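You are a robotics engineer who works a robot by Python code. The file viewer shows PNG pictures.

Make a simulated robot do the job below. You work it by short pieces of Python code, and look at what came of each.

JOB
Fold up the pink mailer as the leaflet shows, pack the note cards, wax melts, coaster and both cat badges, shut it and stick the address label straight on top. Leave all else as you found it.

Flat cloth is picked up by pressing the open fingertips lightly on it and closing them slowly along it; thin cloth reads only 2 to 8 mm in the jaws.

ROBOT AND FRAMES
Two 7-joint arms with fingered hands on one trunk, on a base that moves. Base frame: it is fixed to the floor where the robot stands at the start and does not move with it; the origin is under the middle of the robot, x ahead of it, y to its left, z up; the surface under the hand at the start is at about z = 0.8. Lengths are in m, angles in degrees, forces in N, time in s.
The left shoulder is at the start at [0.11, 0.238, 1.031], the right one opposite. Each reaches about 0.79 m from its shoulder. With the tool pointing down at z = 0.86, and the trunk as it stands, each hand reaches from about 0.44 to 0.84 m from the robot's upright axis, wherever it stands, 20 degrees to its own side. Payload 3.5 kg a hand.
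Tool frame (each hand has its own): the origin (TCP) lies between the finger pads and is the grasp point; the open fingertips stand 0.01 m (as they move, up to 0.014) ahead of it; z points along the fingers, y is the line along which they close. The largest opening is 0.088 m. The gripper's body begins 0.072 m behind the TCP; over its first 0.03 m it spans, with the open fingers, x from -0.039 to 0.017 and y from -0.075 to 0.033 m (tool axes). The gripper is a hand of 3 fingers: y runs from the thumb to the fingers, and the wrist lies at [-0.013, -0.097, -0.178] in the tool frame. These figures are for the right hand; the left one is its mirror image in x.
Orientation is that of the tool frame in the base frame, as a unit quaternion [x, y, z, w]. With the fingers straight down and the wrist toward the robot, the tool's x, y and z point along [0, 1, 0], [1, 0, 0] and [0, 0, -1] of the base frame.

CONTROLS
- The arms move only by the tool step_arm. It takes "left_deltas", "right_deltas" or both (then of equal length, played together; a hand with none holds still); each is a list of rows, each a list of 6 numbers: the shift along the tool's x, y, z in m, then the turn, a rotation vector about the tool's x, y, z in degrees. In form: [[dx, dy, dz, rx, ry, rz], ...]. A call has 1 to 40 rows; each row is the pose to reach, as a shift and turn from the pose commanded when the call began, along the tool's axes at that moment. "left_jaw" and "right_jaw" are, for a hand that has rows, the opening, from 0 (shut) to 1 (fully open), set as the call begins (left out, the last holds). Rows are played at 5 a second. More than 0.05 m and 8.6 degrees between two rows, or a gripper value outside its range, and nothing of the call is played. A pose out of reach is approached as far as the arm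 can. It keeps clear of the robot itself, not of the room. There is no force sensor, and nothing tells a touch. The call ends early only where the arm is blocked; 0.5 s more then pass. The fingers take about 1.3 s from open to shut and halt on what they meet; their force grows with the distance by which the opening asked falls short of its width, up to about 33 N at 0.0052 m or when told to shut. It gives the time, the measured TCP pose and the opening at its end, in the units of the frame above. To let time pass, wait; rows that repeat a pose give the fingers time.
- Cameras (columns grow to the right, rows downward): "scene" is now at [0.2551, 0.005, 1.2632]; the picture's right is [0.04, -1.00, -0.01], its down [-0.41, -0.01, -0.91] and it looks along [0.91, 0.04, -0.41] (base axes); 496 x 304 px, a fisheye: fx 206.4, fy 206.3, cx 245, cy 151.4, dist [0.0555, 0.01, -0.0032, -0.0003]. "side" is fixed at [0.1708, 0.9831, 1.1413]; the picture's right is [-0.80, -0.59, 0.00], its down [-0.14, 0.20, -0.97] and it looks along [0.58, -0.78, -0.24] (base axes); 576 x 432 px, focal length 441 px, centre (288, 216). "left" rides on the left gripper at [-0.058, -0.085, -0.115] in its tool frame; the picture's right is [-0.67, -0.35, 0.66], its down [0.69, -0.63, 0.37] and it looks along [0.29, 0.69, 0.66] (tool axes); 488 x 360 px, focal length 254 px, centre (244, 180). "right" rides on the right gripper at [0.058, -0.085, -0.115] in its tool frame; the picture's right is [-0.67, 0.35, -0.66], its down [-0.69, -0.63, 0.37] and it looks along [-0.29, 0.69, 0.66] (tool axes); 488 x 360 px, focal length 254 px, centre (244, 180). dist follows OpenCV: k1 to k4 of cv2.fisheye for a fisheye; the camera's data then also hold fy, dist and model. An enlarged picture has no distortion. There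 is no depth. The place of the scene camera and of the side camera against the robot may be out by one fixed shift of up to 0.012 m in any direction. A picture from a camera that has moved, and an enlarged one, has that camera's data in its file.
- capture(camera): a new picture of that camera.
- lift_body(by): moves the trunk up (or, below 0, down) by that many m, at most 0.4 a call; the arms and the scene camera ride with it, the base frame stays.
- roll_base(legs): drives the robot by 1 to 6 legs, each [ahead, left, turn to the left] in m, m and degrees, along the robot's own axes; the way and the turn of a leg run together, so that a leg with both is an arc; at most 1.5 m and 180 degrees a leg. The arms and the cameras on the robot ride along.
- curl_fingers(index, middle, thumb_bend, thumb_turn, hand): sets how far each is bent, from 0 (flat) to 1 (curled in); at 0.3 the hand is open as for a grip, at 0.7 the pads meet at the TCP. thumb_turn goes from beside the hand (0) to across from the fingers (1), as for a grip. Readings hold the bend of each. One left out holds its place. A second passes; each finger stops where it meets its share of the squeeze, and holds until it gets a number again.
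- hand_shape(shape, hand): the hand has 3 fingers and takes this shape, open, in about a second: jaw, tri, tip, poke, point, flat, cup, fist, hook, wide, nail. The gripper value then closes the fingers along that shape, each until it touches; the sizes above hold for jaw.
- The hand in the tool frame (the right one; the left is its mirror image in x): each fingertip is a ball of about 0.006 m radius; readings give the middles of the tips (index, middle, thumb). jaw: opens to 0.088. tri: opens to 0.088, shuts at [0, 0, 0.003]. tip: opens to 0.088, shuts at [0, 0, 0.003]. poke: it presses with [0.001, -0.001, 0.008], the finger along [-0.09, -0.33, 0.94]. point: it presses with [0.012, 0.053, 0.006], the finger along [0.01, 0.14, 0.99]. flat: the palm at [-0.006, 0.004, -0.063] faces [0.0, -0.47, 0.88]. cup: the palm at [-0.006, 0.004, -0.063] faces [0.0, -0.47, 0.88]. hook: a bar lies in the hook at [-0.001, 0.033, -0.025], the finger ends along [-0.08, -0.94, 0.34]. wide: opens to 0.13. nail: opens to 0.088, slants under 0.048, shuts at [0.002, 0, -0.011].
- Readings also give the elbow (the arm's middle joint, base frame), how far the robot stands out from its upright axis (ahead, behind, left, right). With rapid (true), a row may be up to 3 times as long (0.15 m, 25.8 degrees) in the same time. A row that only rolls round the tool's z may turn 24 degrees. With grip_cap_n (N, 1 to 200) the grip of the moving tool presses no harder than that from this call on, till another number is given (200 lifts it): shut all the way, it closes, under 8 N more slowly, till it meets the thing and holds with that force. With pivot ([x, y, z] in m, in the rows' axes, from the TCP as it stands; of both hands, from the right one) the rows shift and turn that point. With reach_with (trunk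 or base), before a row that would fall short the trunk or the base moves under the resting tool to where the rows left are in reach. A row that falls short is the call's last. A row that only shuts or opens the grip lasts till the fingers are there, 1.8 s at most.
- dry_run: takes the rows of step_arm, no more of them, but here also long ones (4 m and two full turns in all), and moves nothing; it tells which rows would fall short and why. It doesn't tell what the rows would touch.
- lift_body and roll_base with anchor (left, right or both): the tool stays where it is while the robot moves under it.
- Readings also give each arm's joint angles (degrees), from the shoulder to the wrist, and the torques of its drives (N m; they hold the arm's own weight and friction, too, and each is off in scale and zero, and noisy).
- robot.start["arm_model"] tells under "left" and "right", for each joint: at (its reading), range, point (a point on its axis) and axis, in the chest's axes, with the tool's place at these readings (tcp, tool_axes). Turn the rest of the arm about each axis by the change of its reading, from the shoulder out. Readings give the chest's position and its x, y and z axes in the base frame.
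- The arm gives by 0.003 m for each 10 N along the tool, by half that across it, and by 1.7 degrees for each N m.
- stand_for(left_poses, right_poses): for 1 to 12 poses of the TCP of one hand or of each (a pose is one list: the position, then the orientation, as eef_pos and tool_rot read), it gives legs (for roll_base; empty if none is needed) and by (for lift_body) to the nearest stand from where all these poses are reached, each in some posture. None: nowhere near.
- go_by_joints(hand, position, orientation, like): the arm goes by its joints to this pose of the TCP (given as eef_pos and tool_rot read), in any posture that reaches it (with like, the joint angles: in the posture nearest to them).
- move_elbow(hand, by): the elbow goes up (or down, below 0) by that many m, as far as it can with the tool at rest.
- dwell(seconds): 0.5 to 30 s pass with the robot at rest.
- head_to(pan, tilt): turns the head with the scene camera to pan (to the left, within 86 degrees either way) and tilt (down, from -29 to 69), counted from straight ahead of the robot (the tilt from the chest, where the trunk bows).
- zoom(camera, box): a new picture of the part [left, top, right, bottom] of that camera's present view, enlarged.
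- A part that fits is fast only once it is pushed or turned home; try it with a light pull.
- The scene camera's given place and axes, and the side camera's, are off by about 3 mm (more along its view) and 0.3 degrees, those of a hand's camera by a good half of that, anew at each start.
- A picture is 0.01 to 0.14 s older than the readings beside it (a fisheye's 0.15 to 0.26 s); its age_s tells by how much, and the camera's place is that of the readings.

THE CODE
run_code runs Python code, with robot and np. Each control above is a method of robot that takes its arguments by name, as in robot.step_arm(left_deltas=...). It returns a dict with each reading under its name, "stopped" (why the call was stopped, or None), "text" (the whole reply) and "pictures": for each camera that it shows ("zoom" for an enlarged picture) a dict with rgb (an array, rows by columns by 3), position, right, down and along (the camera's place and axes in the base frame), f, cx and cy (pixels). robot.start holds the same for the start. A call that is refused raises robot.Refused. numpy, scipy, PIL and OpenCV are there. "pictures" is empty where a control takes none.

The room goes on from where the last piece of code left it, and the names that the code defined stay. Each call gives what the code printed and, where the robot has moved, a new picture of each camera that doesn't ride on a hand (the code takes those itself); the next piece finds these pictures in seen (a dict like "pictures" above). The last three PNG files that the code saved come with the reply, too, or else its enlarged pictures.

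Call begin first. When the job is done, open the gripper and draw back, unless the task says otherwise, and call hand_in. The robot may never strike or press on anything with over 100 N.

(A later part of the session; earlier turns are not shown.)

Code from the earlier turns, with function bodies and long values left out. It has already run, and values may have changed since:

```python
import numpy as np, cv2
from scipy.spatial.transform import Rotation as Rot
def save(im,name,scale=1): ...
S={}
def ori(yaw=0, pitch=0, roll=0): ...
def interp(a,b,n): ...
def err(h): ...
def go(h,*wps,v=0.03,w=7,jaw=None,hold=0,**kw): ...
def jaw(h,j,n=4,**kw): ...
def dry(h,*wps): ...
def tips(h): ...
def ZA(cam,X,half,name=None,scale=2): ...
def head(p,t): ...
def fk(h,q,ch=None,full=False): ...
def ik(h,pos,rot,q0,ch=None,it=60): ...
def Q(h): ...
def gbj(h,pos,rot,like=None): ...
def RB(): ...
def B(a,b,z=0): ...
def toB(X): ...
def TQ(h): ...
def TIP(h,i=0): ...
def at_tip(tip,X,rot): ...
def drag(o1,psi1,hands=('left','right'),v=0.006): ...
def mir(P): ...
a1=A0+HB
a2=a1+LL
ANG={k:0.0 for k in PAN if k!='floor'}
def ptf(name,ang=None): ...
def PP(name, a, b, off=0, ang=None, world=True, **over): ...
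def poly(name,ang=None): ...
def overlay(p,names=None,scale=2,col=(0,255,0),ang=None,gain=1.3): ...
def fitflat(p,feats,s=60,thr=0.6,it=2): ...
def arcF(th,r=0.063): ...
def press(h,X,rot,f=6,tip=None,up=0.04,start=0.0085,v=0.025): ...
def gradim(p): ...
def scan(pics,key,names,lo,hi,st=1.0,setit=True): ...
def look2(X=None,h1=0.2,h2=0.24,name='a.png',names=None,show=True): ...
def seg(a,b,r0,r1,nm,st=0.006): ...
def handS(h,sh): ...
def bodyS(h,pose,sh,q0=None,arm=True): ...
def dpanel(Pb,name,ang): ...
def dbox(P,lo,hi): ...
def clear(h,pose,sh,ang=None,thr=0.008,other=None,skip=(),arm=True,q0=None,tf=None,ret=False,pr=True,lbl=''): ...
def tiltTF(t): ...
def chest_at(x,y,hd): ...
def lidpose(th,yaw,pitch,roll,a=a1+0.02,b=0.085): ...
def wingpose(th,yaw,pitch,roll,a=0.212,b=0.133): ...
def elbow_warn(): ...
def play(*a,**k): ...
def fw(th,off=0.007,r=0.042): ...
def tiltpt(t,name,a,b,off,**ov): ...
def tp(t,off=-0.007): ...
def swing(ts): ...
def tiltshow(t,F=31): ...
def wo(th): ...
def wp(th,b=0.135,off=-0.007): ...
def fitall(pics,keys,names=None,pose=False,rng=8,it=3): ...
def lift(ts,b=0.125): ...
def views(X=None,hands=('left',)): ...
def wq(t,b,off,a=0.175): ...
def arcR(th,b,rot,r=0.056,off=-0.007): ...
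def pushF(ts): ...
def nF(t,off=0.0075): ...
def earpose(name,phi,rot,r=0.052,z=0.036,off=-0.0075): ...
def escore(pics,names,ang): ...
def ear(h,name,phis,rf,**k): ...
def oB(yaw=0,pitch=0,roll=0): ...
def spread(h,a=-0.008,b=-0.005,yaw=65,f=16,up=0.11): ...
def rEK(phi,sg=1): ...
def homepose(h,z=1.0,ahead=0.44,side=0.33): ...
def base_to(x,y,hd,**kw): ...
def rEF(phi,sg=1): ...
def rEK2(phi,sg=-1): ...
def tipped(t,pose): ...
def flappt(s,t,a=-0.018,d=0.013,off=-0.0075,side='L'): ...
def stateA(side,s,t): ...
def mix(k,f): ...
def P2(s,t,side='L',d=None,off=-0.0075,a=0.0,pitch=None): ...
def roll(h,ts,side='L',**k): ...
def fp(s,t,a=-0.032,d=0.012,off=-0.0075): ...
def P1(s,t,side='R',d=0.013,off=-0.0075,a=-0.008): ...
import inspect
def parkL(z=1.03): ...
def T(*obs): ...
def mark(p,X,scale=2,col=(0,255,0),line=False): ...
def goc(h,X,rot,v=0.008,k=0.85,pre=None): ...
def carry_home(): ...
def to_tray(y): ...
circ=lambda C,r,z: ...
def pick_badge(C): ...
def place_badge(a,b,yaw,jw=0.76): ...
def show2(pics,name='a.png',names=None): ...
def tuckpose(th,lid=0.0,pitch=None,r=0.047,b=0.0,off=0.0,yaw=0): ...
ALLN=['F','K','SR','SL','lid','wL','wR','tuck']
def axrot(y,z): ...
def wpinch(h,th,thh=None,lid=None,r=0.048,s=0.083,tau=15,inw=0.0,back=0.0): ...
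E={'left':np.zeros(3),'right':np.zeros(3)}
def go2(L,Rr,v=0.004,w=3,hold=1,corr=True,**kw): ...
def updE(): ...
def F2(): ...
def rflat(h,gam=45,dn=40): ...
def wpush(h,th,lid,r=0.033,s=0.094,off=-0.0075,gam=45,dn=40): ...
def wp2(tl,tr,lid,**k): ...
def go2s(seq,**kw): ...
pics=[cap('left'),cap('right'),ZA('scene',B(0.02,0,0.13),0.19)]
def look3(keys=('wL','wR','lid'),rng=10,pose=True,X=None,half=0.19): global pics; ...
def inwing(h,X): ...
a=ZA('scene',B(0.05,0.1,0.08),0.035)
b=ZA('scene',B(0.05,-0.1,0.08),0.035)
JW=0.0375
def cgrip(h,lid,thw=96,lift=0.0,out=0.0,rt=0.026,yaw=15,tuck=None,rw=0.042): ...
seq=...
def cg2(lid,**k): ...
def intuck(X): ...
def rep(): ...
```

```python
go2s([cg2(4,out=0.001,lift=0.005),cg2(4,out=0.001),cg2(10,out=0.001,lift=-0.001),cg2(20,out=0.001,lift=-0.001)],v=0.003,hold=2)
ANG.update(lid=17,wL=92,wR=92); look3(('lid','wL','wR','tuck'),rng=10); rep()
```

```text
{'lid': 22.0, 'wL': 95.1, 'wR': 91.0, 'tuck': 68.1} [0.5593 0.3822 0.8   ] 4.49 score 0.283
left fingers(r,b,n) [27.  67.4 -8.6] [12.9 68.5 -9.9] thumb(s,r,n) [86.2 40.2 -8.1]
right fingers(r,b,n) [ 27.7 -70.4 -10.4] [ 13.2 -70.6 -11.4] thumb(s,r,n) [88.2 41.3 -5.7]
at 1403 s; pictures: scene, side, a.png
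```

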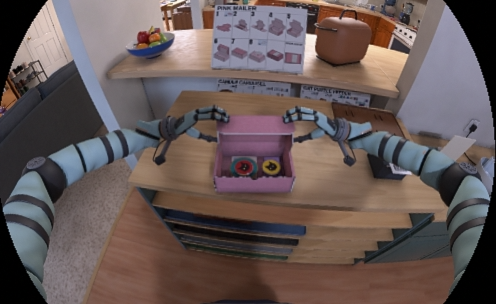

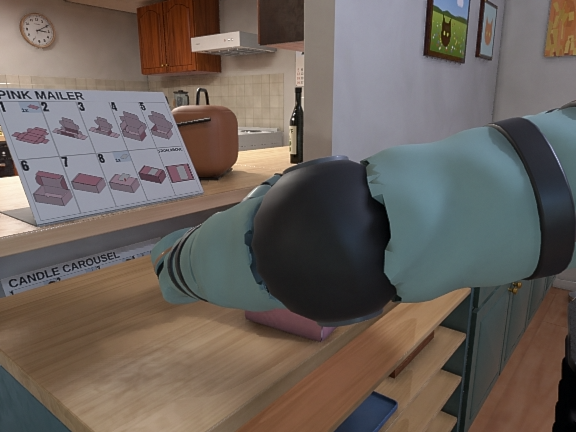

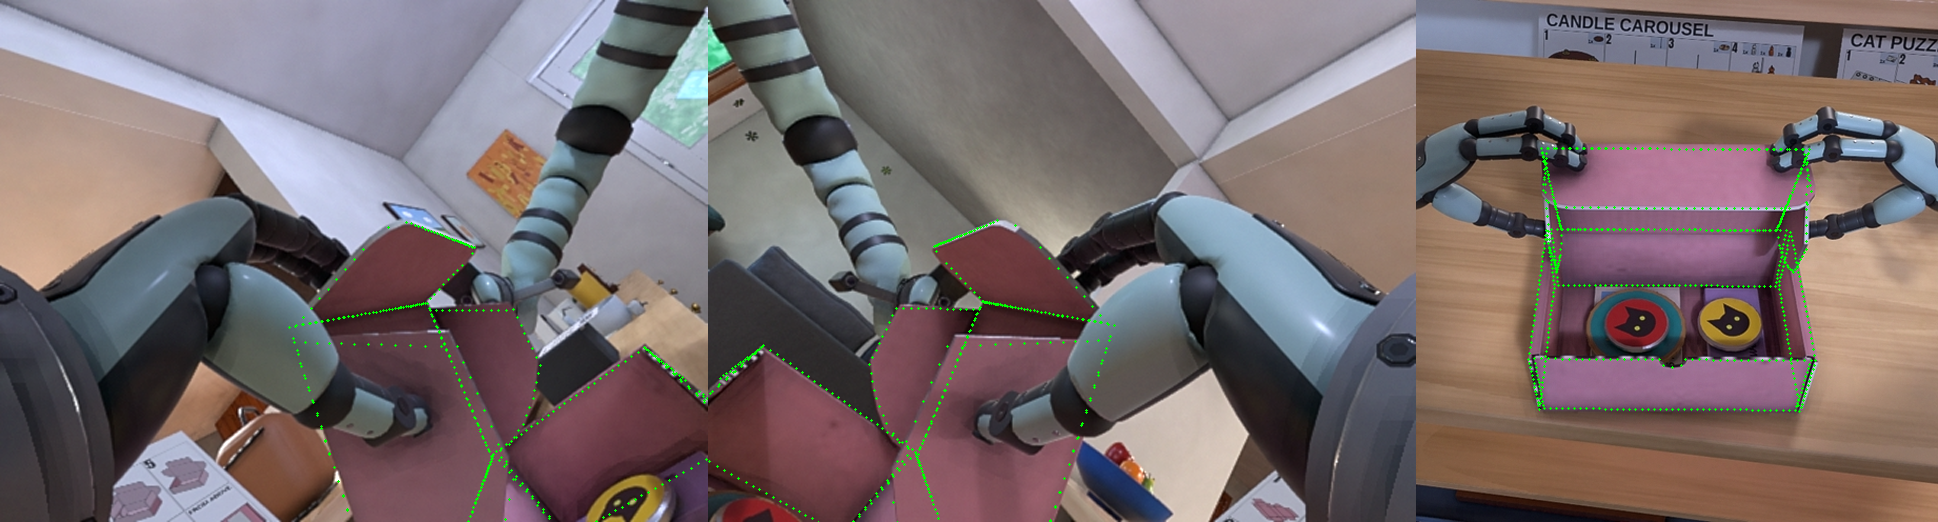

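```python
ANG['tuck']=67.5
go2s([cg2(l,out=0.001,lift=-0.001) for l in (28,36)],v=0.003,hold=2)
ANG.update(lid=34); look3(('lid','wL','wR','tuck'),rng=5); rep()
show2(pics[:3],name='b.png',names=ALLN)
ANG['tuck']=67.5
go2s([cg2(l,out=0.001,lift=-0.001) for l in (42,48)],v=0.003,hold=2)
ANG.update(lid=46); look3(('lid','wL','wR','tuck'),rng=5); rep(); print(S['left_elbow'],S['right_elbow'])
```

```text
{'lid': 37.1, 'wL': 89.3, 'wR': 88.8, 'tuck': 74.6} [0.5593 0.3822 0.8   ] 4.49 score 0.274
left fingers(r,b,n) [27.  70.1 -8.7] [12.2 68.5 -8.9] thumb(s,r,n) [90.7 39.9 -0.3]
right fingers(r,b,n) [ 27.8 -71.1 -11.5] [ 13.5 -68.9 -10.1] thumb(s,r,n) [86.2 42.3 -4.3]
{'lid': 50.4, 'wL': 89.6, 'wR': 81.8, 'tuck': 71.9} [0.5603 0.3818 0.8   ] 4.21 score 0.266
left fingers(r,b,n) [ 25.4  71.7 -10.2] [ 12.1  68.3 -10.2] thumb(s,r,n) [89.1 39.2 -2.8]
right fingers(r,b,n) [ 25.4 -72.2 -12.5] [ 11.5 -68.2 -10.8] thumb(s,r,n) [87.6 40.2  0.1]
[0.308, 0.7537, 1.0556] [0.3548, -0.0028, 1.0589]
at 1409 s; pictures: scene, side, b.png, a.png
```

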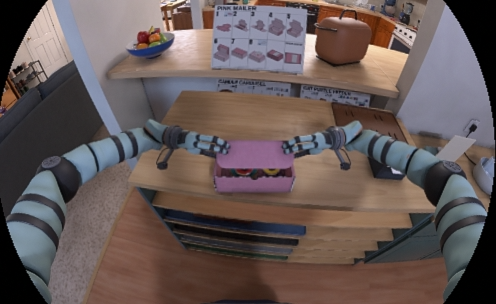

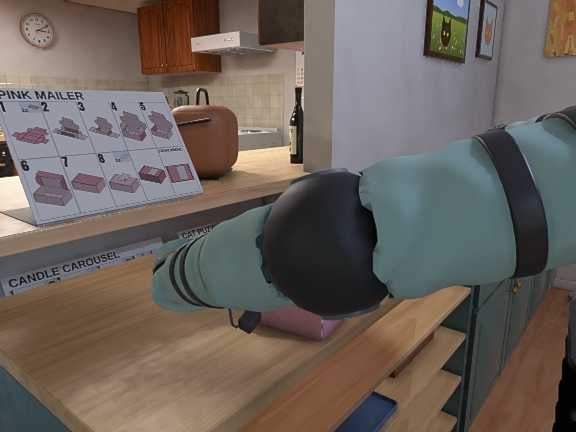

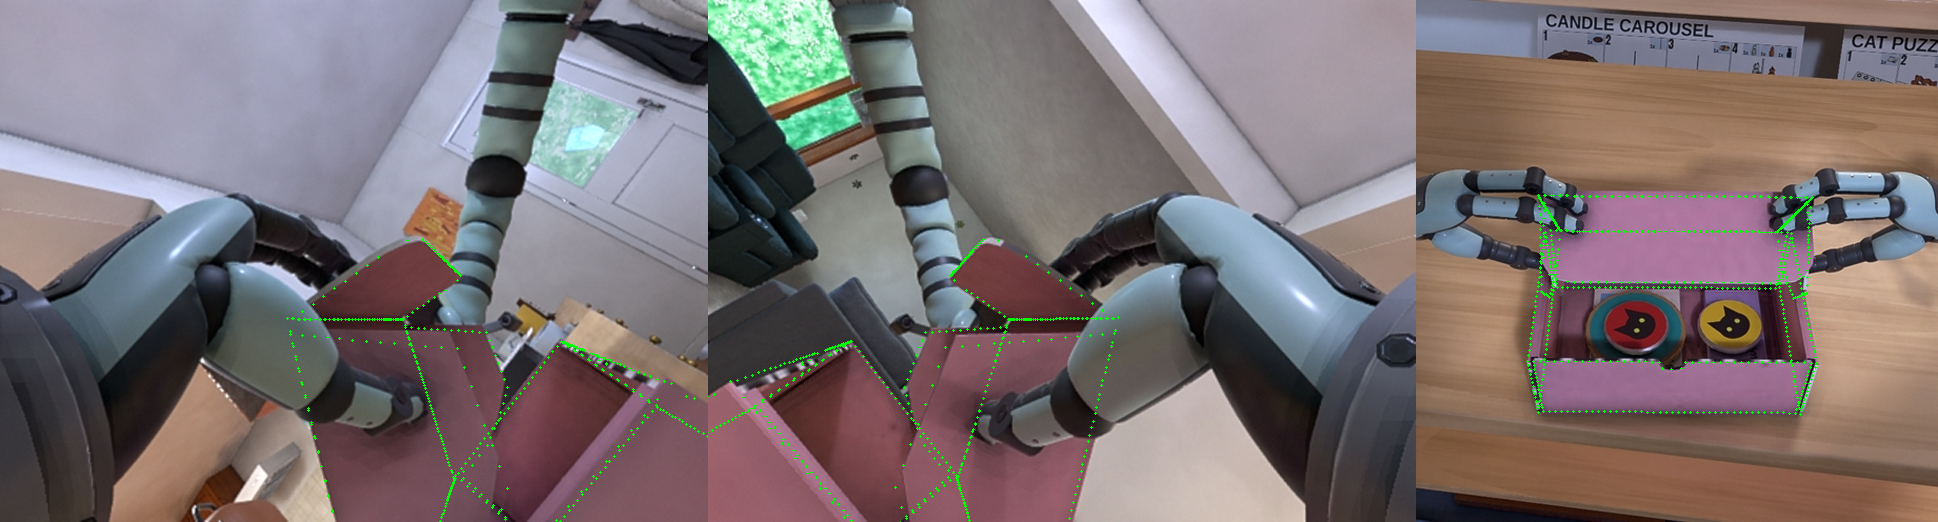

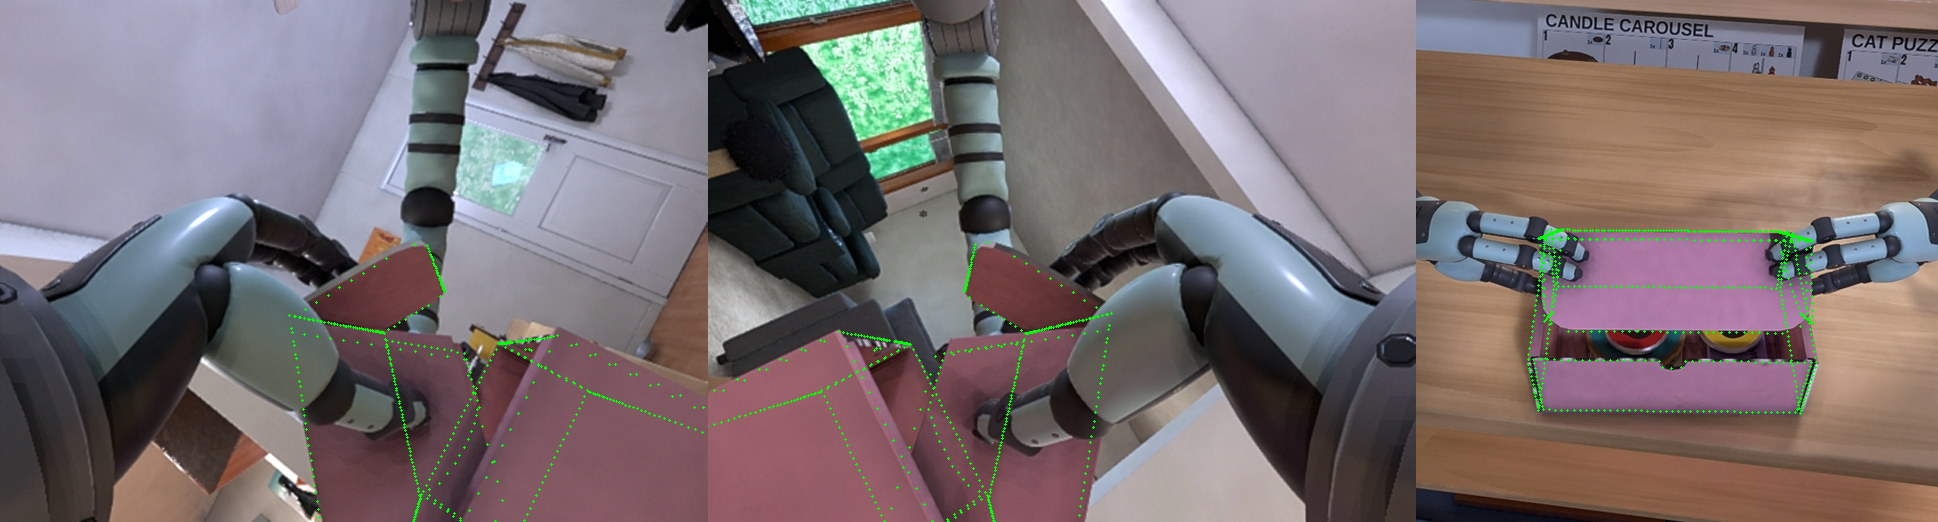

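```python
ANG.update(wL=89,wR=89,tuck=69)
FM={'right':np.array([-0.002,JW,0.003]),'left':np.array([0.002,JW,0.003])}
def cg3(lid,sw=20,lift=-0.001,rl=None):
    out=[]
    for h in ('left','right'):
        sg=1 if h=='left' else -1
        P,Rr=cgrip(h,lid,out=0.001,lift=lift,yaw=14,tuck=67.5); X=P+Rr.apply(FM[h])
        if rl is not None: Rr=cgrip(h,rl,yaw=14,tuck=67.5)[1]
        out.append(at_tip(FM[h],X,Rr*Rot.from_rotvec([np.radians(-sw),0,0])))
    return tuple(out)
s=cg3(48); print('thumb',np.round(toB(s[1][0]+s[1][1].apply([0,-JW,0.003]))*1000),'wrist',np.round(toB(s[1][0]+s[1][1].apply([-0.013,-0.097,-0.178]))*1000), 'now',np.round(toB(tips('right')[2])*1000))
s=cg3(48,sw=-20); print('thumb',np.round(toB(s[1][0]+s[1][1].apply([0,-JW,0.003]))*1000),'wrist',np.round(toB(s[1][0]+s[1][1].apply([-0.013,-0.097,-0.178]))*1000))
```

```text
thumb [-23. -76.  94.] wrist [  47. -253.   75.] now [ -21. -102.  103.]
thumb [ -20. -121.  118.] wrist [  -1. -282.  219.]
at 1409 s; pictures: none, as the robot has not moved
```

```python
go2s([cg3(48,sw=-20),cg3(54,sw=-20,rl=50),cg3(60,sw=-20,rl=52)],v=0.003,hold=2)
ANG.update(lid=60); look3(('lid','tuck'),rng=6); rep(); show2(pics[:3],name='b.png',names=ALLN)
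go2s([cg3(50,sw=-20,rl=50),cg3(40,sw=-20,rl=45)],v=0.003,hold=3)
ANG.update(lid=47); look3(('lid','tuck'),rng=12); rep()
```

```text
{'lid': 59.8, 'tuck': 65.3} [0.5635 0.3815 0.8   ] 3.44 score 0.341
left fingers(r,b,n) [34.6 70.1 -7.3] [21.2 66.6 -3.6] thumb(s,r,n) [101.   42.6 -24.2]
right fingers(r,b,n) [ 34.6 -72.   -8.8] [ 20.8 -68.8  -5.8] thumb(s,r,n) [101.6  41.3 -24.7]
{'lid': 44.0, 'tuck': 74.3} [0.5655 0.3822 0.8   ] 3.03 score 0.357
left fingers(r,b,n) [ 21.6  70.1 -14.3] [  9.   66.1 -10.9] thumb(s,r,n) [ 97.8  23.  -24.2]
right fingers(r,b,n) [ 21.6 -72.8 -15.3] [  6.9 -68.1 -13.1] thumb(s,r,n) [ 98.8  22.2 -26.3]
at 1418 s; pictures: scene, side, b.png, a.png
```

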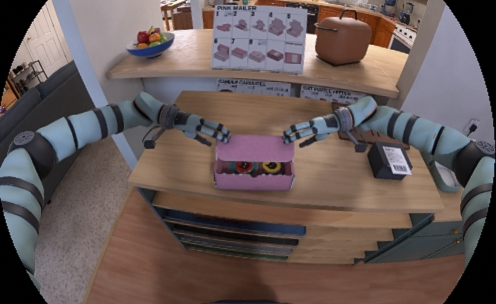

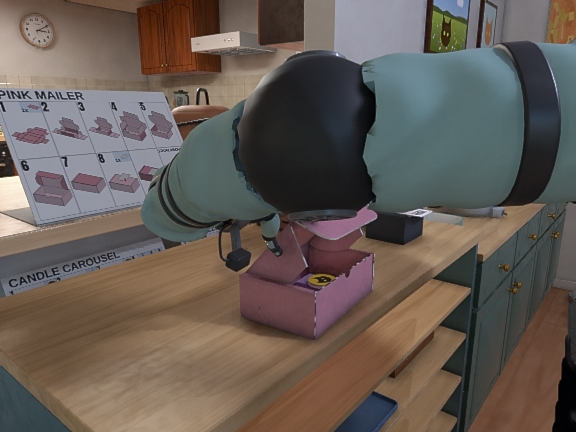

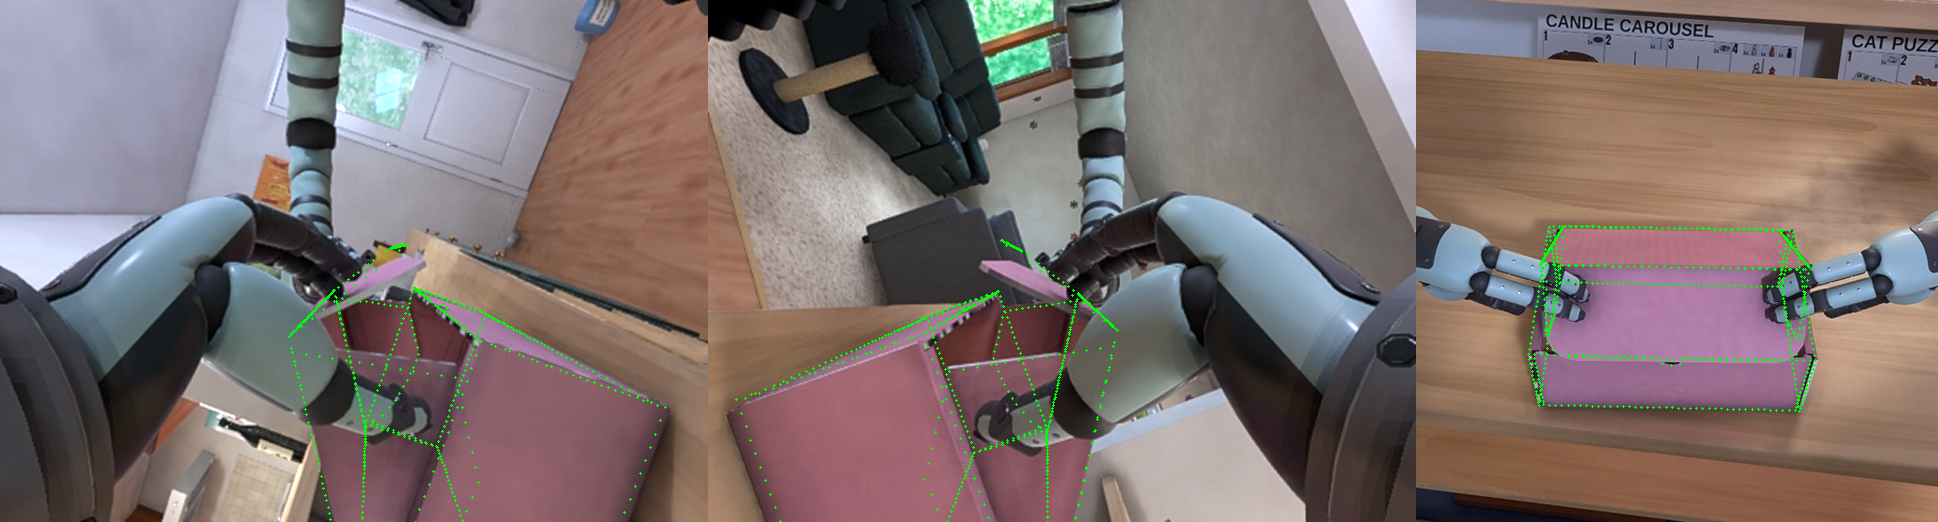

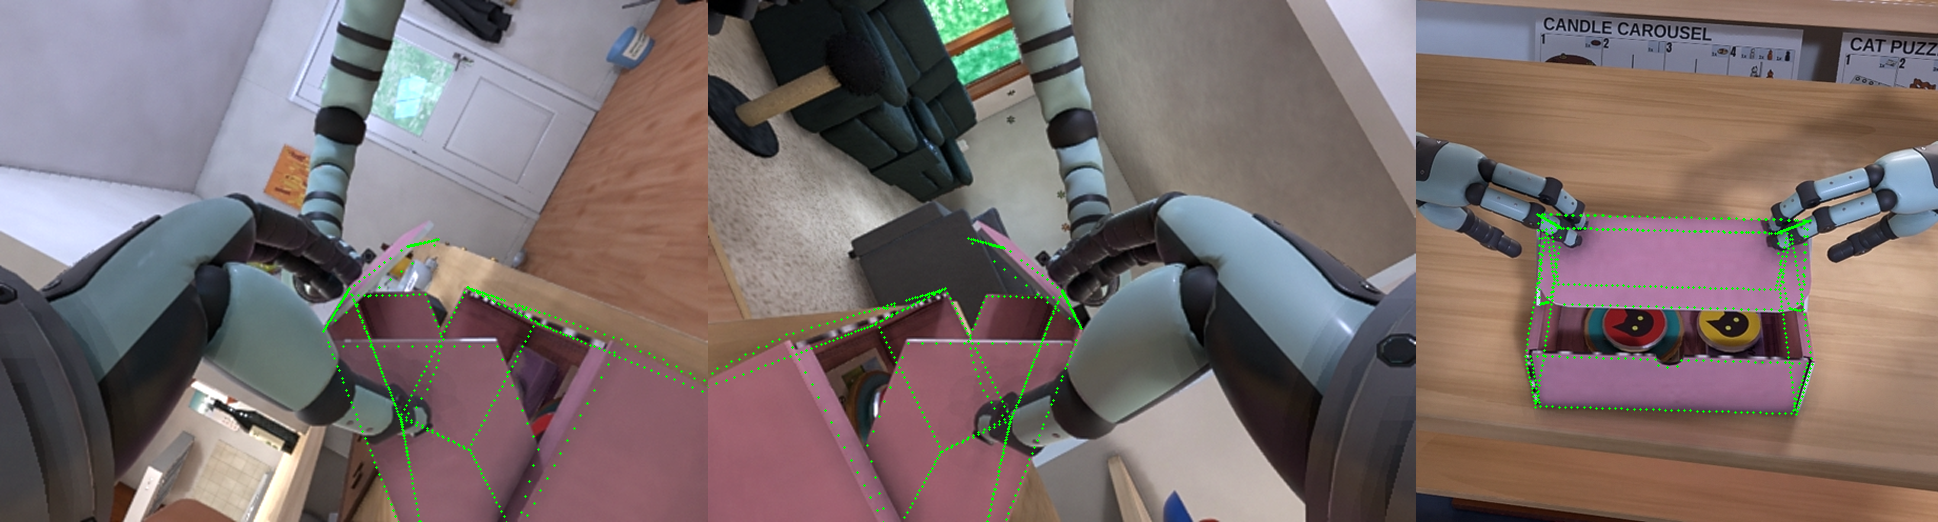

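```python
go2s([cg3(32,sw=-20,rl=42)],v=0.003,hold=3)
ANG.update(lid=36,tuck=68); look3(('lid','tuck'),rng=8); rep(); show2(pics[:3],name='b.png',names=ALLN)
go2s([cg3(26,sw=-20,rl=40,lift=0.002)],v=0.003,hold=3)
look3(('lid','tuck'),rng=8); rep()
```

```text
{'lid': 44.8, 'tuck': 72.2} [0.5678 0.3817 0.8   ] 2.96 score 0.356
left fingers(r,b,n) [ -0.5  71.  -21.2] [-13.   66.8 -17.5] thumb(s,r,n) [ 98.4   1.9 -25.2]
right fingers(r,b,n) [  1.3 -72.  -22.3] [-13.3 -67.3 -19.7] thumb(s,r,n) [100.3   3.5 -25.9]
{'lid': 44.8, 'tuck': 65.0} [0.5668 0.382  0.8   ] 2.96 score 0.343
left fingers(r,b,n) [-14.6  70.3 -27.5] [-27.4  66.2 -24.9] thumb(s,r,n) [ 97.6 -13.6 -24.9]
right fingers(r,b,n) [-15.3 -72.2 -27.8] [-30.  -67.7 -26.6] thumb(s,r,n) [ 98.2 -14.2 -26.8]
at 1423 s; pictures: scene, side, b.png, a.png
```

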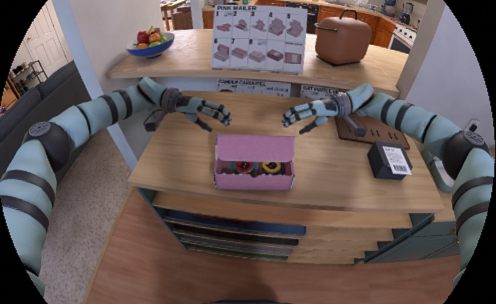

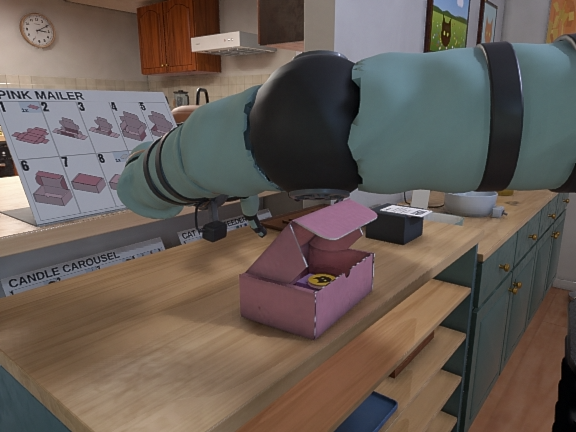

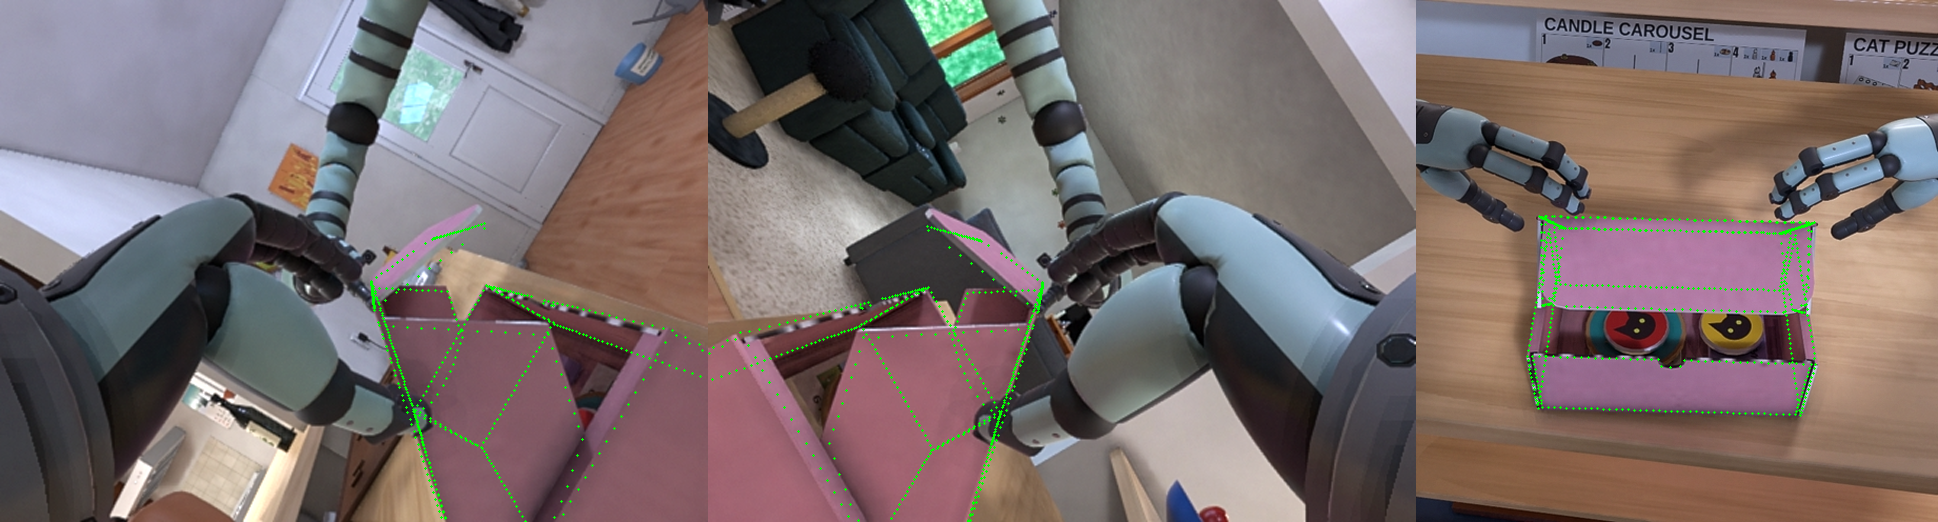

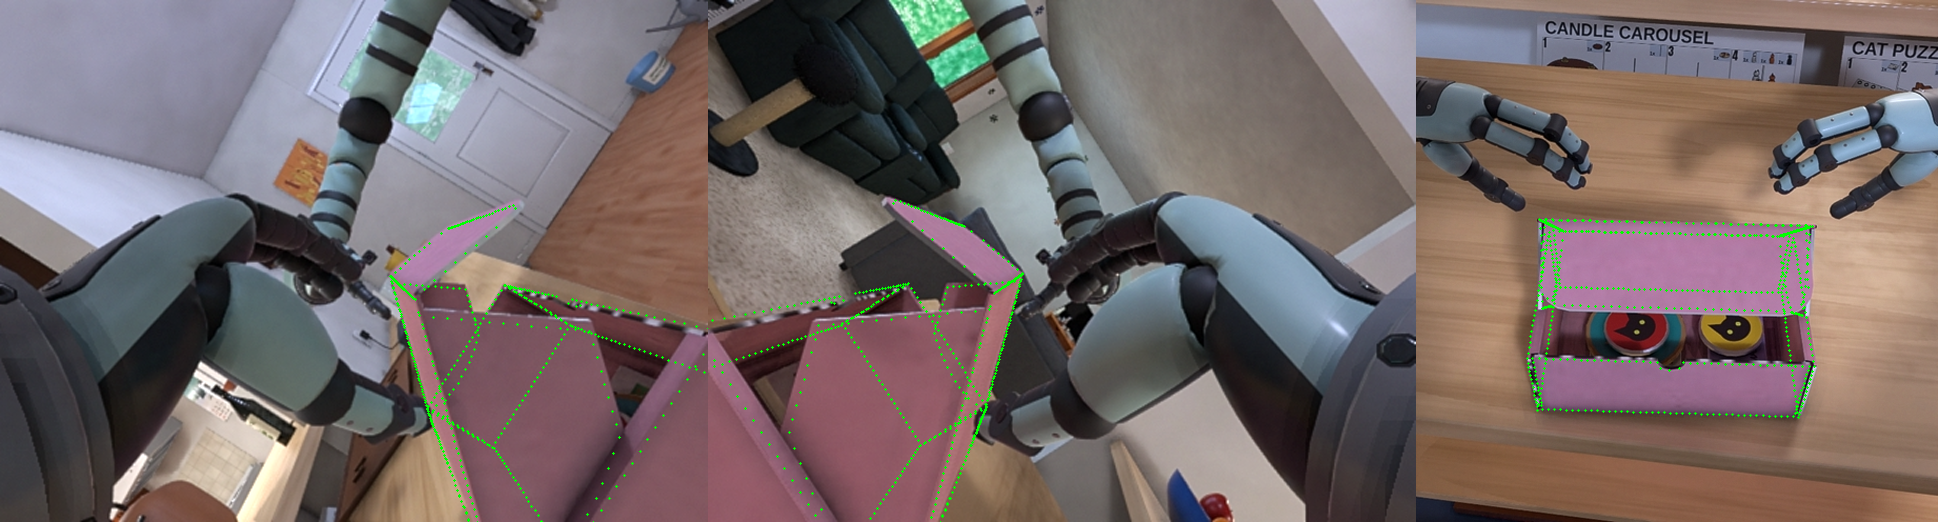

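```python
go2s([((B(0.0,0.24,0.17),oB(-80,25)),(B(0.0,-0.24,0.17),oB(80,25)))],v=0.02,w=5,hold=2,corr=False)
ANG.update(lid=45,tuck=66,wL=88,wR=88,K=88,F=90)
look3(('lid','tuck','F','K'),rng=3)
def corner(lid,th,rt=0.038,sl=0.035,b=0.0,lift=0.0,yaw=0):
    """right hand astride the tuck crease: thumb on the tuck, fingers on the lid; gives pose and jaw"""
    Tt=PP('tuck',a2+rt,b,-0.0075,lid=lid,tuck=th); Ff=PP('lid',a2-sl,b,-0.0075,lid=lid)
    y=Ff-Tt; d=np.linalg.norm(y); y/=d; x=RB().apply([0,1,0.]); z=np.cross(x,y)
    rot=Rot.from_matrix(np.c_[x,y,z])
    return ((Tt+Ff)/2-z*(0.003+lift),rot),(d-0.012)/0.088
for l,t in ((45,66),(50,85),(54,100),(57,109),(66,109),(72,104)):
    p,j=corner(l,t); tip=toB(PP('tuck',a2+0.065,0,-0.00135,lid=l,tuck=t))
    print(l,t,np.round(toB(p[0])*1000),'pitch',round(np.degrees(np.arctan2(*(RB().inv().apply(p[1].apply([0,0,1]))[[0,2]]*[1,-1])))),'jaw',round(j,2),'tip',np.round(tip*1000,1))
print('front wall inner top',np.round(toB(PP('F',-0.1411,0,0.00135))*1000,1))
for rl in (12,-12):
    rb=oB(-90,0,rl); print(rl,np.round(RB().inv().apply(rb.apply([0,0,1])),2))
```

```text
{'lid': 44.9, 'tuck': 70.5, 'F': 92.0, 'K': 88.0} [0.5665 0.3815 0.8   ] 2.96 score 0.452
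45 66 [-24.   0. 162.] pitch -13 jaw 0.65 tip [-82.1  -0.  152.4]
50 85 [-29.   0. 148.] pitch 2 jaw 0.59 tip [-76.9   0.  120.6]
54 100 [-31.  -0. 137.] pitch 14 jaw 0.53 tip [-66.2  -0.  100. ]
57 109 [-32.  -0. 130.] pitch 22 jaw 0.48 tip [-57.8  -0.   89.1]
66 109 [-40.   0. 113.] pitch 31 jaw 0.48 tip [-58.6  -0.   68.7]
72 104 [-44.  -0. 102.] pitch 34 jaw 0.51 tip [-62.9   0.   55.6]
front wall inner top [-64.7   0.   73.8]
12 [ 0.21  0.   -0.98]
-12 [-0.21 -0.   -0.98]
at 1425 s; pictures: scene, side, a.png
```

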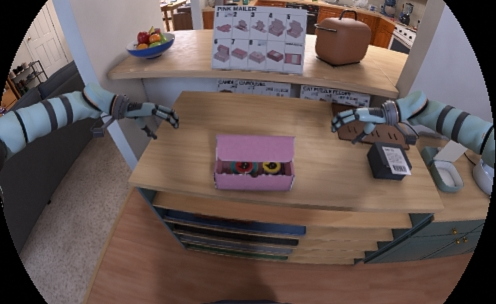

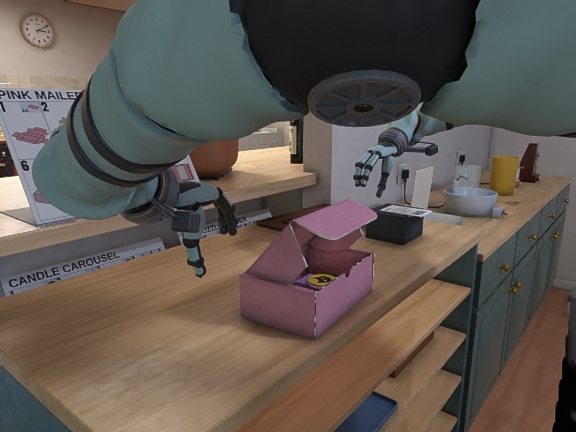

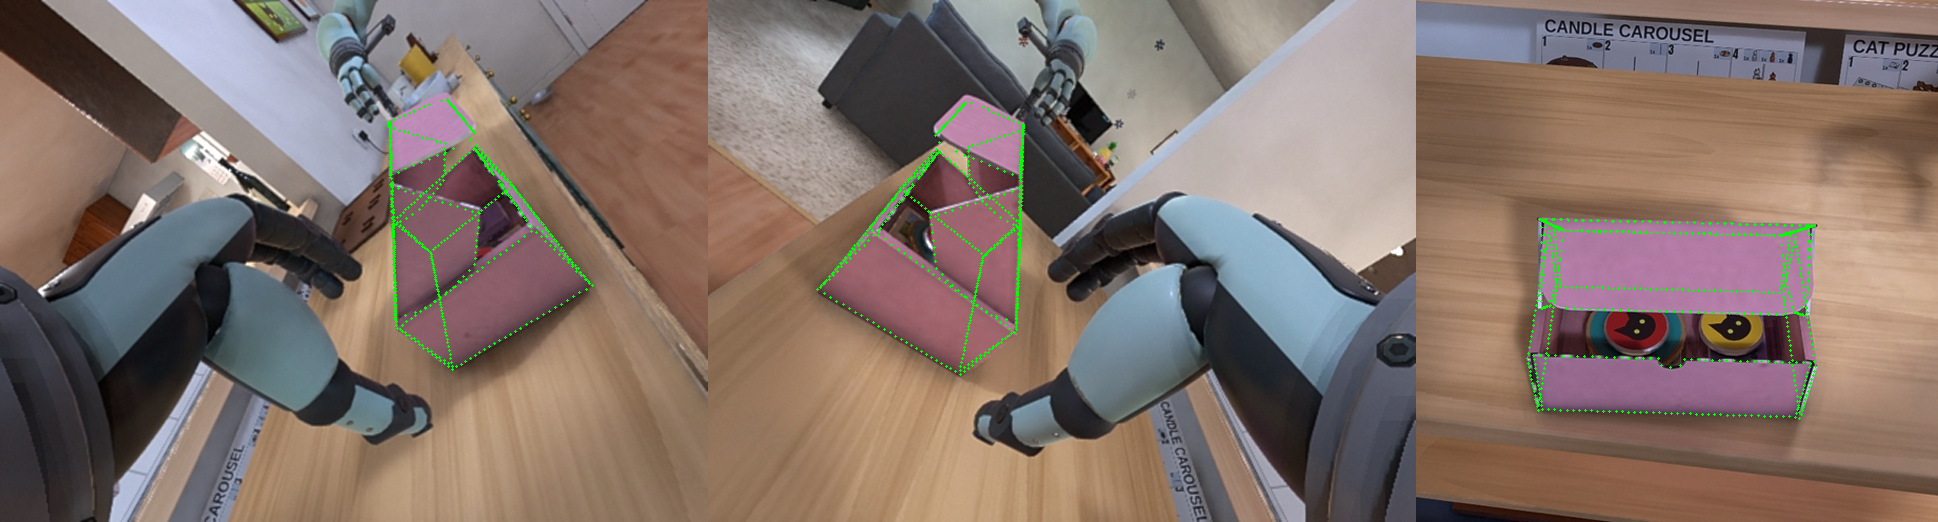

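```python
ANG.update(tuck=67,F=90.5)
go2s([((B(-0.03,0.27,0.28),oB(-60,10)),(B(-0.03,-0.24,0.28),oB(50,10)))],v=0.03,w=6,hold=1,corr=False)
base_to(0.04,0.42,-14); head(10,42)
rb=oB(-90,0,-12)
def bstop(gap=0.0,z=0.032): return at_tip(np.array([-0.003,0,0.002]),B(0.0686+0.0008+0.00135+0.0062+gap,0.012,z),rb)
dry('left',(B(0.06,0.15,0.22),oB(-80,5)),bstop(0.02,0.14),bstop(0.02),bstop());
dry('right',(B(-0.03,-0.05,0.26),oB(15,0)),corner(45,67,lift=0.04)[0],*[corner(l,t)[0] for l,t in ((45,67),(50,85),(57,109),(66,109),(72,104))]);
clear('left',bstop(),1.0,thr=0.04)
for l,t in ((45,67),(57,109),(66,109)):
    p,j=corner(l,t); clear('right',p,float(j),ang={**ANG,'lid':l,'tuck':t},thr=0.03,other=(bstop(),1.0))
```

```text
None [0.0381, 0.4191, -13.6]
every row is in reach
left fingertips at the last pose, as now bent (base frame): [[0.643, 0.36, 0.832], [0.656, 0.361, 0.828], [0.644, 0.435, 0.831]]
right hand would fall short: row 1, 2, 3, 4, 5, 6, 7 (row 1: joint 5, 7 at its end (1 is at the shoulder); short by 0.061 m and 4.0 degrees; another posture of the arm reaches the last pose; with reach_with the robot looks for a place from which the rows are in reach)
right fingertips at the last pose, as now bent (base frame): [[0.554, 0.385, 0.92], [0.555, 0.371, 0.92], [0.492, 0.377, 0.878]]
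 left  {'floor': ('itip', 24), 'K': ('i2', -3), 'lid': ('i1', 0), 'eKL': ('ttip', 37), 'wL': ('cam', 23), 'IL': ('ttip', 36), 'table': ('mtip', 23)}
 right IKFAIL 0.164 {'lid': ('mtip', 0), 'tuck': ('ttip', 1)}
 right IKFAIL 0.335 {'lid': ('itip', 0), 'tuck': ('ttip', 1)}
 right IKFAIL 0.373 {'F': ('ttip', 18), 'lid': ('itip', 0), 'tuck': ('ttip', 1)}
at 1430 s; pictures: scene, side
```

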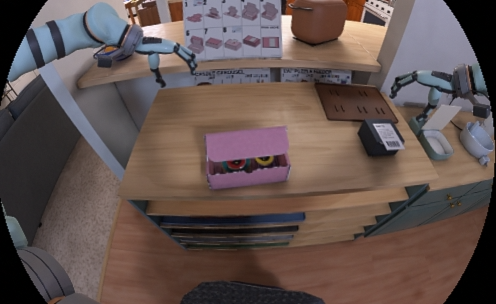

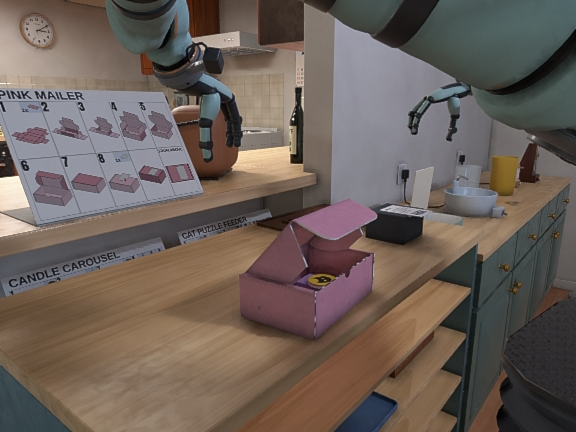

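```python
print(S['right_joint angles'],S['right_elbow'],S['right_eef_pos'],S['left_joint angles'])
print([ (j['range']) for j in robot.start['arm_model']['right']['joints']] if 'joints' in robot.start['arm_model']['right'] else robot.start['arm_model']['right'].keys())
for rl,z in ((-12,0.05),(-18,0.045),(-22,0.04)):
    rb=oB(-90,0,rl); print(rl,z); clear('left',bstop(z=z),1.0,thr=0.03); print(dry('left',(B(0.06,0.15,0.22),oB(-80,5)),bstop(0.02,0.14),bstop(z=z))['text'][:0])
C=[corner(45,67,lift=0.04)[0]]+[corner(l,t)[0] for l,t in ((45,67),(50,85),(57,109),(66,109),(72,104))]
print(robot.stand_for(right_poses=[list(p[0])+list(p[1].as_quat()) for p in C],left_poses=[list(bstop(z=0.04)[0])+list(rb.as_quat())])['text'])
dry('right',(B(-0.03,-0.2,0.22),oB(0,0)),*C);
```

```text
[125.9, 92.3, -113.2, 104.8, -59.5, 44.5, 140.1] [0.1126, -0.1013, 1.2677] [0.4925, 0.0369, 1.0812] [123.3, 84.2, -113.3, 93.8, -42.8, 53.5, 112.0]
dict_keys(['at', 'range', 'point', 'axis', 'slides', 'tcp', 'tool_axes'])
-12 0.05
 left  {'K': ('i2', -3), 'lid': ('i2', -2)}
every row is in reach
left fingertips at the last pose, as now bent (base frame): [[0.643, 0.36, 0.85], [0.656, 0.361, 0.846], [0.644, 0.435, 0.849]]

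-18 0.045
 left  {'K': ('itip', -2), 'lid': ('i1', 2)}
every row is in reach
left fingertips at the last pose, as now bent (base frame): [[0.643, 0.36, 0.845], [0.656, 0.361, 0.84], [0.644, 0.435, 0.844]]

-22 0.04
 left  {'K': ('itip', -2), 'lid': ('i1', 5), 'table': ('mtip', 29)}
every row is in reach
left fingertips at the last pose, as now bent (base frame): [[0.643, 0.36, 0.84], [0.655, 0.361, 0.834], [0.644, 0.435, 0.838]]

legs: [[0.15, 0.0, 0.0]]
by: 0.0
right hand would fall short: row 1, 2, 3, 4, 5, 6, 7 (row 1: joint 5, 7 at its end (1 is at the shoulder); short by 0.031 m and 6.0 degrees; another posture of the arm reaches the last pose; with reach_with the robot looks for a place from which the rows are in reach)
right fingertips at the last pose, as now bent (base frame): [[0.554, 0.385, 0.92], [0.555, 0.371, 0.92], [0.492, 0.377, 0.878]]
at 1430 s; pictures: scene, side
```

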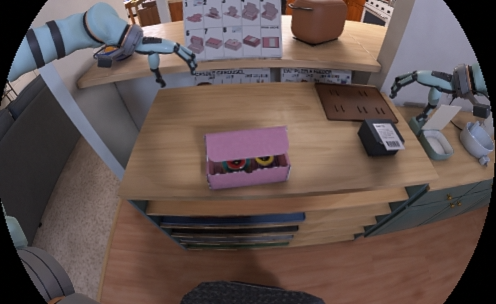

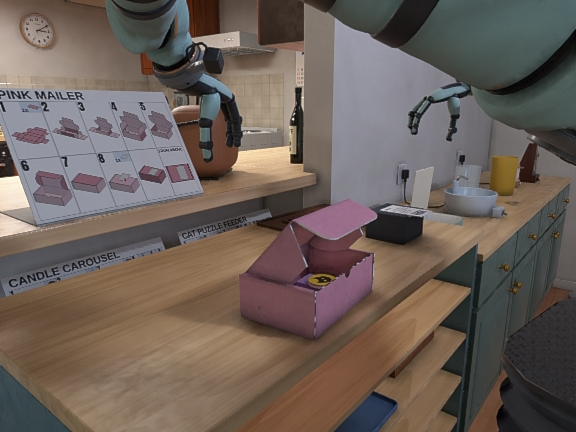

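```python
rng_=np.array(robot.start['arm_model']['right']['range']); print(rng_.tolist())
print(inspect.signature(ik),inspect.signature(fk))
r=fk('right',Q('right')); print(type(r),len(r))
print(ik('right',*C[0]) if True else None)
```

```text
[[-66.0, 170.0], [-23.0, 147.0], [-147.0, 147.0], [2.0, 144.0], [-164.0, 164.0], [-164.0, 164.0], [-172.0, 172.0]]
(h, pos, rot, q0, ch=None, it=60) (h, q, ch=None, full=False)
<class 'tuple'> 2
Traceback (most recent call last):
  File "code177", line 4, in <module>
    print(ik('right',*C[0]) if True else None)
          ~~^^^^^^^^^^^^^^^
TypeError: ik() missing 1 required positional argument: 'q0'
at 1430 s; pictures: none, as the robot has not moved
```

```python
o=ik('right',*C[0],Q('right')); print(o)
rs=np.random.RandomState(0); sols=[]
PRE=(B(-0.05,-0.06,0.27),oB(5,0))
for t in range(60):
    q0=rng_[:,0]+(rng_[:,1]-rng_[:,0])*rs.uniform(0.1,0.9,7); q=q0; qs=[]; okk=True
    for p in [PRE]+C:
        o=ik('right',*p,q,it=120); q=np.array(o[0]); P,Rr=fk('right',q)[:2]
        if np.linalg.norm(P-p[0])>0.002: okk=False; break
        qs.append(q)
    if okk:
        qs=np.array(qs); mg=np.minimum(qs-rng_[:,0],rng_[:,1]-qs).min(); sols.append((mg,qs))
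sols.sort(key=lambda s:-s[0])
for mg,qs in sols[:12]: print(round(mg),np.round(qs[0]),np.round(qs[-1]))
```

```text
(array([ 161.41116027,   -3.19967761, -145.        ,   85.87148615,
         15.06014781,   33.35092652,  170.        ]), np.float64(0.12762793513323342))
29 [  85.   28.  -39.  107.  100. -132.  103.] [  62.   22.  -71.  115.   19. -103.  110.]
29 [  86.   30.  -41.  107.  100. -129.  102.] [  64.   22.  -72.  115.   20. -104.  112.]
29 [  87.   31.  -43.  107.  100. -126.  102.] [  65.   23.  -74.  115.   21. -104.  115.]
29 [  90.   33.  -46.  107.  100. -121.  101.] [  68.   24.  -76.  115.   23. -105.  118.]
29 [  91.   35.  -49.  107.  100. -118.  100.] [  70.   24.  -78.  115.   25. -106.  121.]
29 [  97.   40.  -57.  107.  100. -108.   98.] [  78.   25.  -85.  115.   30. -107.  130.]
29 [105.  44. -67. 108. 100. -97.  97.] [  87.   25.  -93.  115.   35. -107.  140.]
29 [ 101.   42.  -62.  107.  100. -102.   98.] [  83.   26.  -89.  115.   32. -107.  135.]
15 [  79.   19.  -30.  106.  102. -149.  107.] [  54.   18.  -64.  114.   13. -100.  100.]
13 [  78.   17.  -28.  106.  102. -151.  107.] [ 53.  18. -63. 114.  13. -99.  99.]
2 [  75.   12.  -24.  106.  105. -162.  112.] [ 50.  16. -61. 114.  10. -97.  94.]
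2 [  75.   12.  -24.  106.  105. -162.  111.] [ 50.  16. -61. 114.  10. -97.  94.]
at 1430 s; pictures: none, as the robot has not moved
```

```python
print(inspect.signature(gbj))
SW=(np.array([0.47,0.12,1.10]),ori(0,5))
q=sols[7][1][0]
for p in interp(PRE,SW,6): q=np.array(ik('right',*p,q,it=100)[0])
print(np.round(q),np.round(fk('right',q)[0],3))
# where would the tool travel on a straight joint-space way?
q0=Q('right')
for t in np.linspace(0,1,7): print(np.round(fk('right',q0+(q-q0)*t)[0],3))
dry('right',(np.array([0.47,0.05,1.0]),ori(0,20)),(np.array([0.5,0.12,1.0]),ori(0,10)),PRE,*C);
```

```text
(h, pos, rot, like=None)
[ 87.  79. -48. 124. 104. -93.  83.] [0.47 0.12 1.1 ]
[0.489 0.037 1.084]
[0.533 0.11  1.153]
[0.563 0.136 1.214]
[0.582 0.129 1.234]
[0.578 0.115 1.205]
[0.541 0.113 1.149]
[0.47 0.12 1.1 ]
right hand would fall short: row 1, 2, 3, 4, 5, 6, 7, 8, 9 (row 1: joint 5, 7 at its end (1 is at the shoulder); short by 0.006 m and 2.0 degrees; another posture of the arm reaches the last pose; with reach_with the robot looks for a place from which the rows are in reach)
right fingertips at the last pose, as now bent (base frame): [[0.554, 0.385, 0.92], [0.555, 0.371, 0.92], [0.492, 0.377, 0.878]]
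at 1430 s; pictures: scene, side
```

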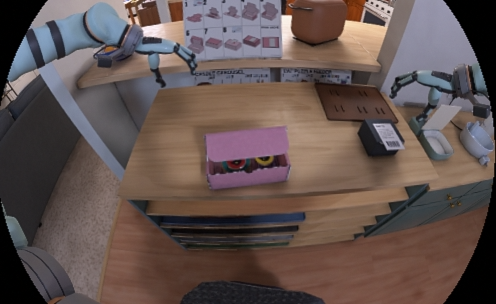

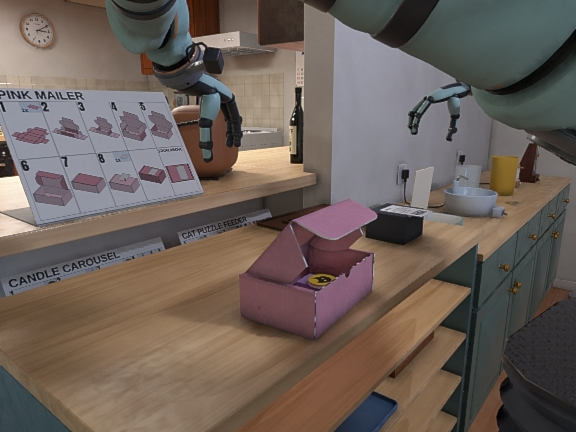

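```python
gbj('right',*SW,like=[float(x) for x in q]); print(S['right_joint angles'],S['right_elbow'],err('right'))
dry('right',PRE,*C);
```

```text
right None err [ 0.4  0.3 -0.3] 0.2 [87.9, 79.4, -49.3, 124.2, 104.5, -93.0, 82.7]
[87.9, 79.4, -49.3, 124.2, 104.5, -93.0, 82.7] [0.1761, -0.1011, 1.2004] (array([ 0.4,  0.3, -0.3]), np.float64(0.22716639652443113))
every row is in reach
right fingertips at the last pose, as now bent (base frame): [[0.554, 0.386, 0.92], [0.554, 0.372, 0.92], [0.492, 0.378, 0.879]]
at 1434 s; pictures: scene, side
```

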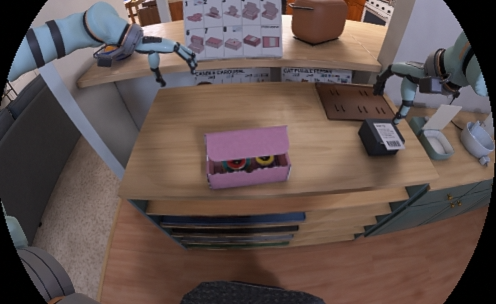

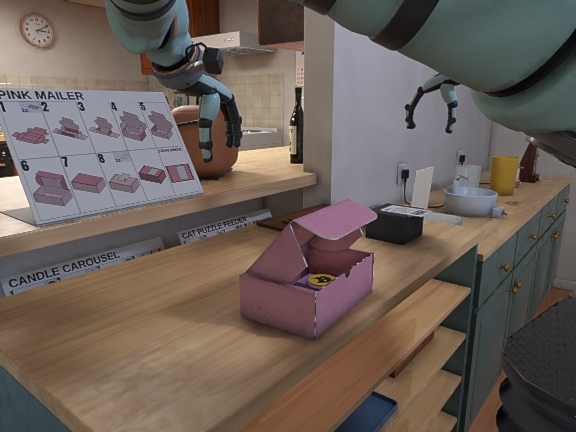

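```python
rb=oB(-87,0,-22)
jaw('left',1.0,n=2,quiet=True)
go('left',(B(0.07,0.15,0.22),oB(-80,5,-10)),bstop(0.025,0.14),bstop(0.02,0.04),v=0.025,w=5,hold=2)
goc('left',*bstop(0.0015,0.04),v=0.004); print([np.round(toB(t)*1000,1) for t in tips('left')],S['left_elbow'])
jaw('right',0.72,n=2,quiet=True,grip_cap_n=15)
go('right',PRE,corner(45,67,lift=0.04)[0],v=0.025,w=5,hold=2)
goc('right',*corner(45,67,lift=0.005)[0],v=0.006)
look3(('lid','tuck'),rng=3)
def inlid(X):
    o=PP('lid',a2,0); er=(PP('lid',a2-0.1,0)-o)/0.1; en=(PP('lid',a2,0,0.1)-o)/0.1
    return np.round(np.array([(X-o)@er,toB(X)[1],(X-o)@en])*1000,1)
def rep2():
    t=tips('right'); print('fingers on lid',inlid(t[0]),inlid(t[1]),'thumb on tuck',intuck(t[2]),'tuck tip',np.round(toB(PP('tuck',a2+0.065,0,-0.00135))*1000,1))
rep2(); show2([pics[0],pics[1],pics[3]],names=ALLN)
```

```text
left [0.6674 0.4003 0.8421] err mm [1.2 1.4 1.4] deg 0.2 open 0.0812
left off mm [-0.8 -0.4 -0.2] cmd-X [-1.  -1.2 -1.2]
[array([ 78.1, -37.5,  40. ]), array([ 90.9, -37.5,  34.7]), array([79. , 61.9, 39.9])] [0.4771, 0.6262, 1.1147]
right [0.5507 0.3826 1.0024] err mm [-0.2  1.9  1.3] deg 0.3 open 0.0612
right off mm [-0.3 -0.6  0.2] cmd-X [ 0.1 -1.6 -1.1]
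{'lid': 45.1, 'tuck': 70.8} [0.5675 0.3825 0.8   ] 2.96 score 0.277
fingers on lid [ 33.8   3.8 -13.2] [ 33.2 -10.7 -12.3] thumb on tuck [ 38.2  -0.7 -16.9] tuck tip [-80.4   0.  147. ]
at 1453 s; pictures: scene, side, a.png
```

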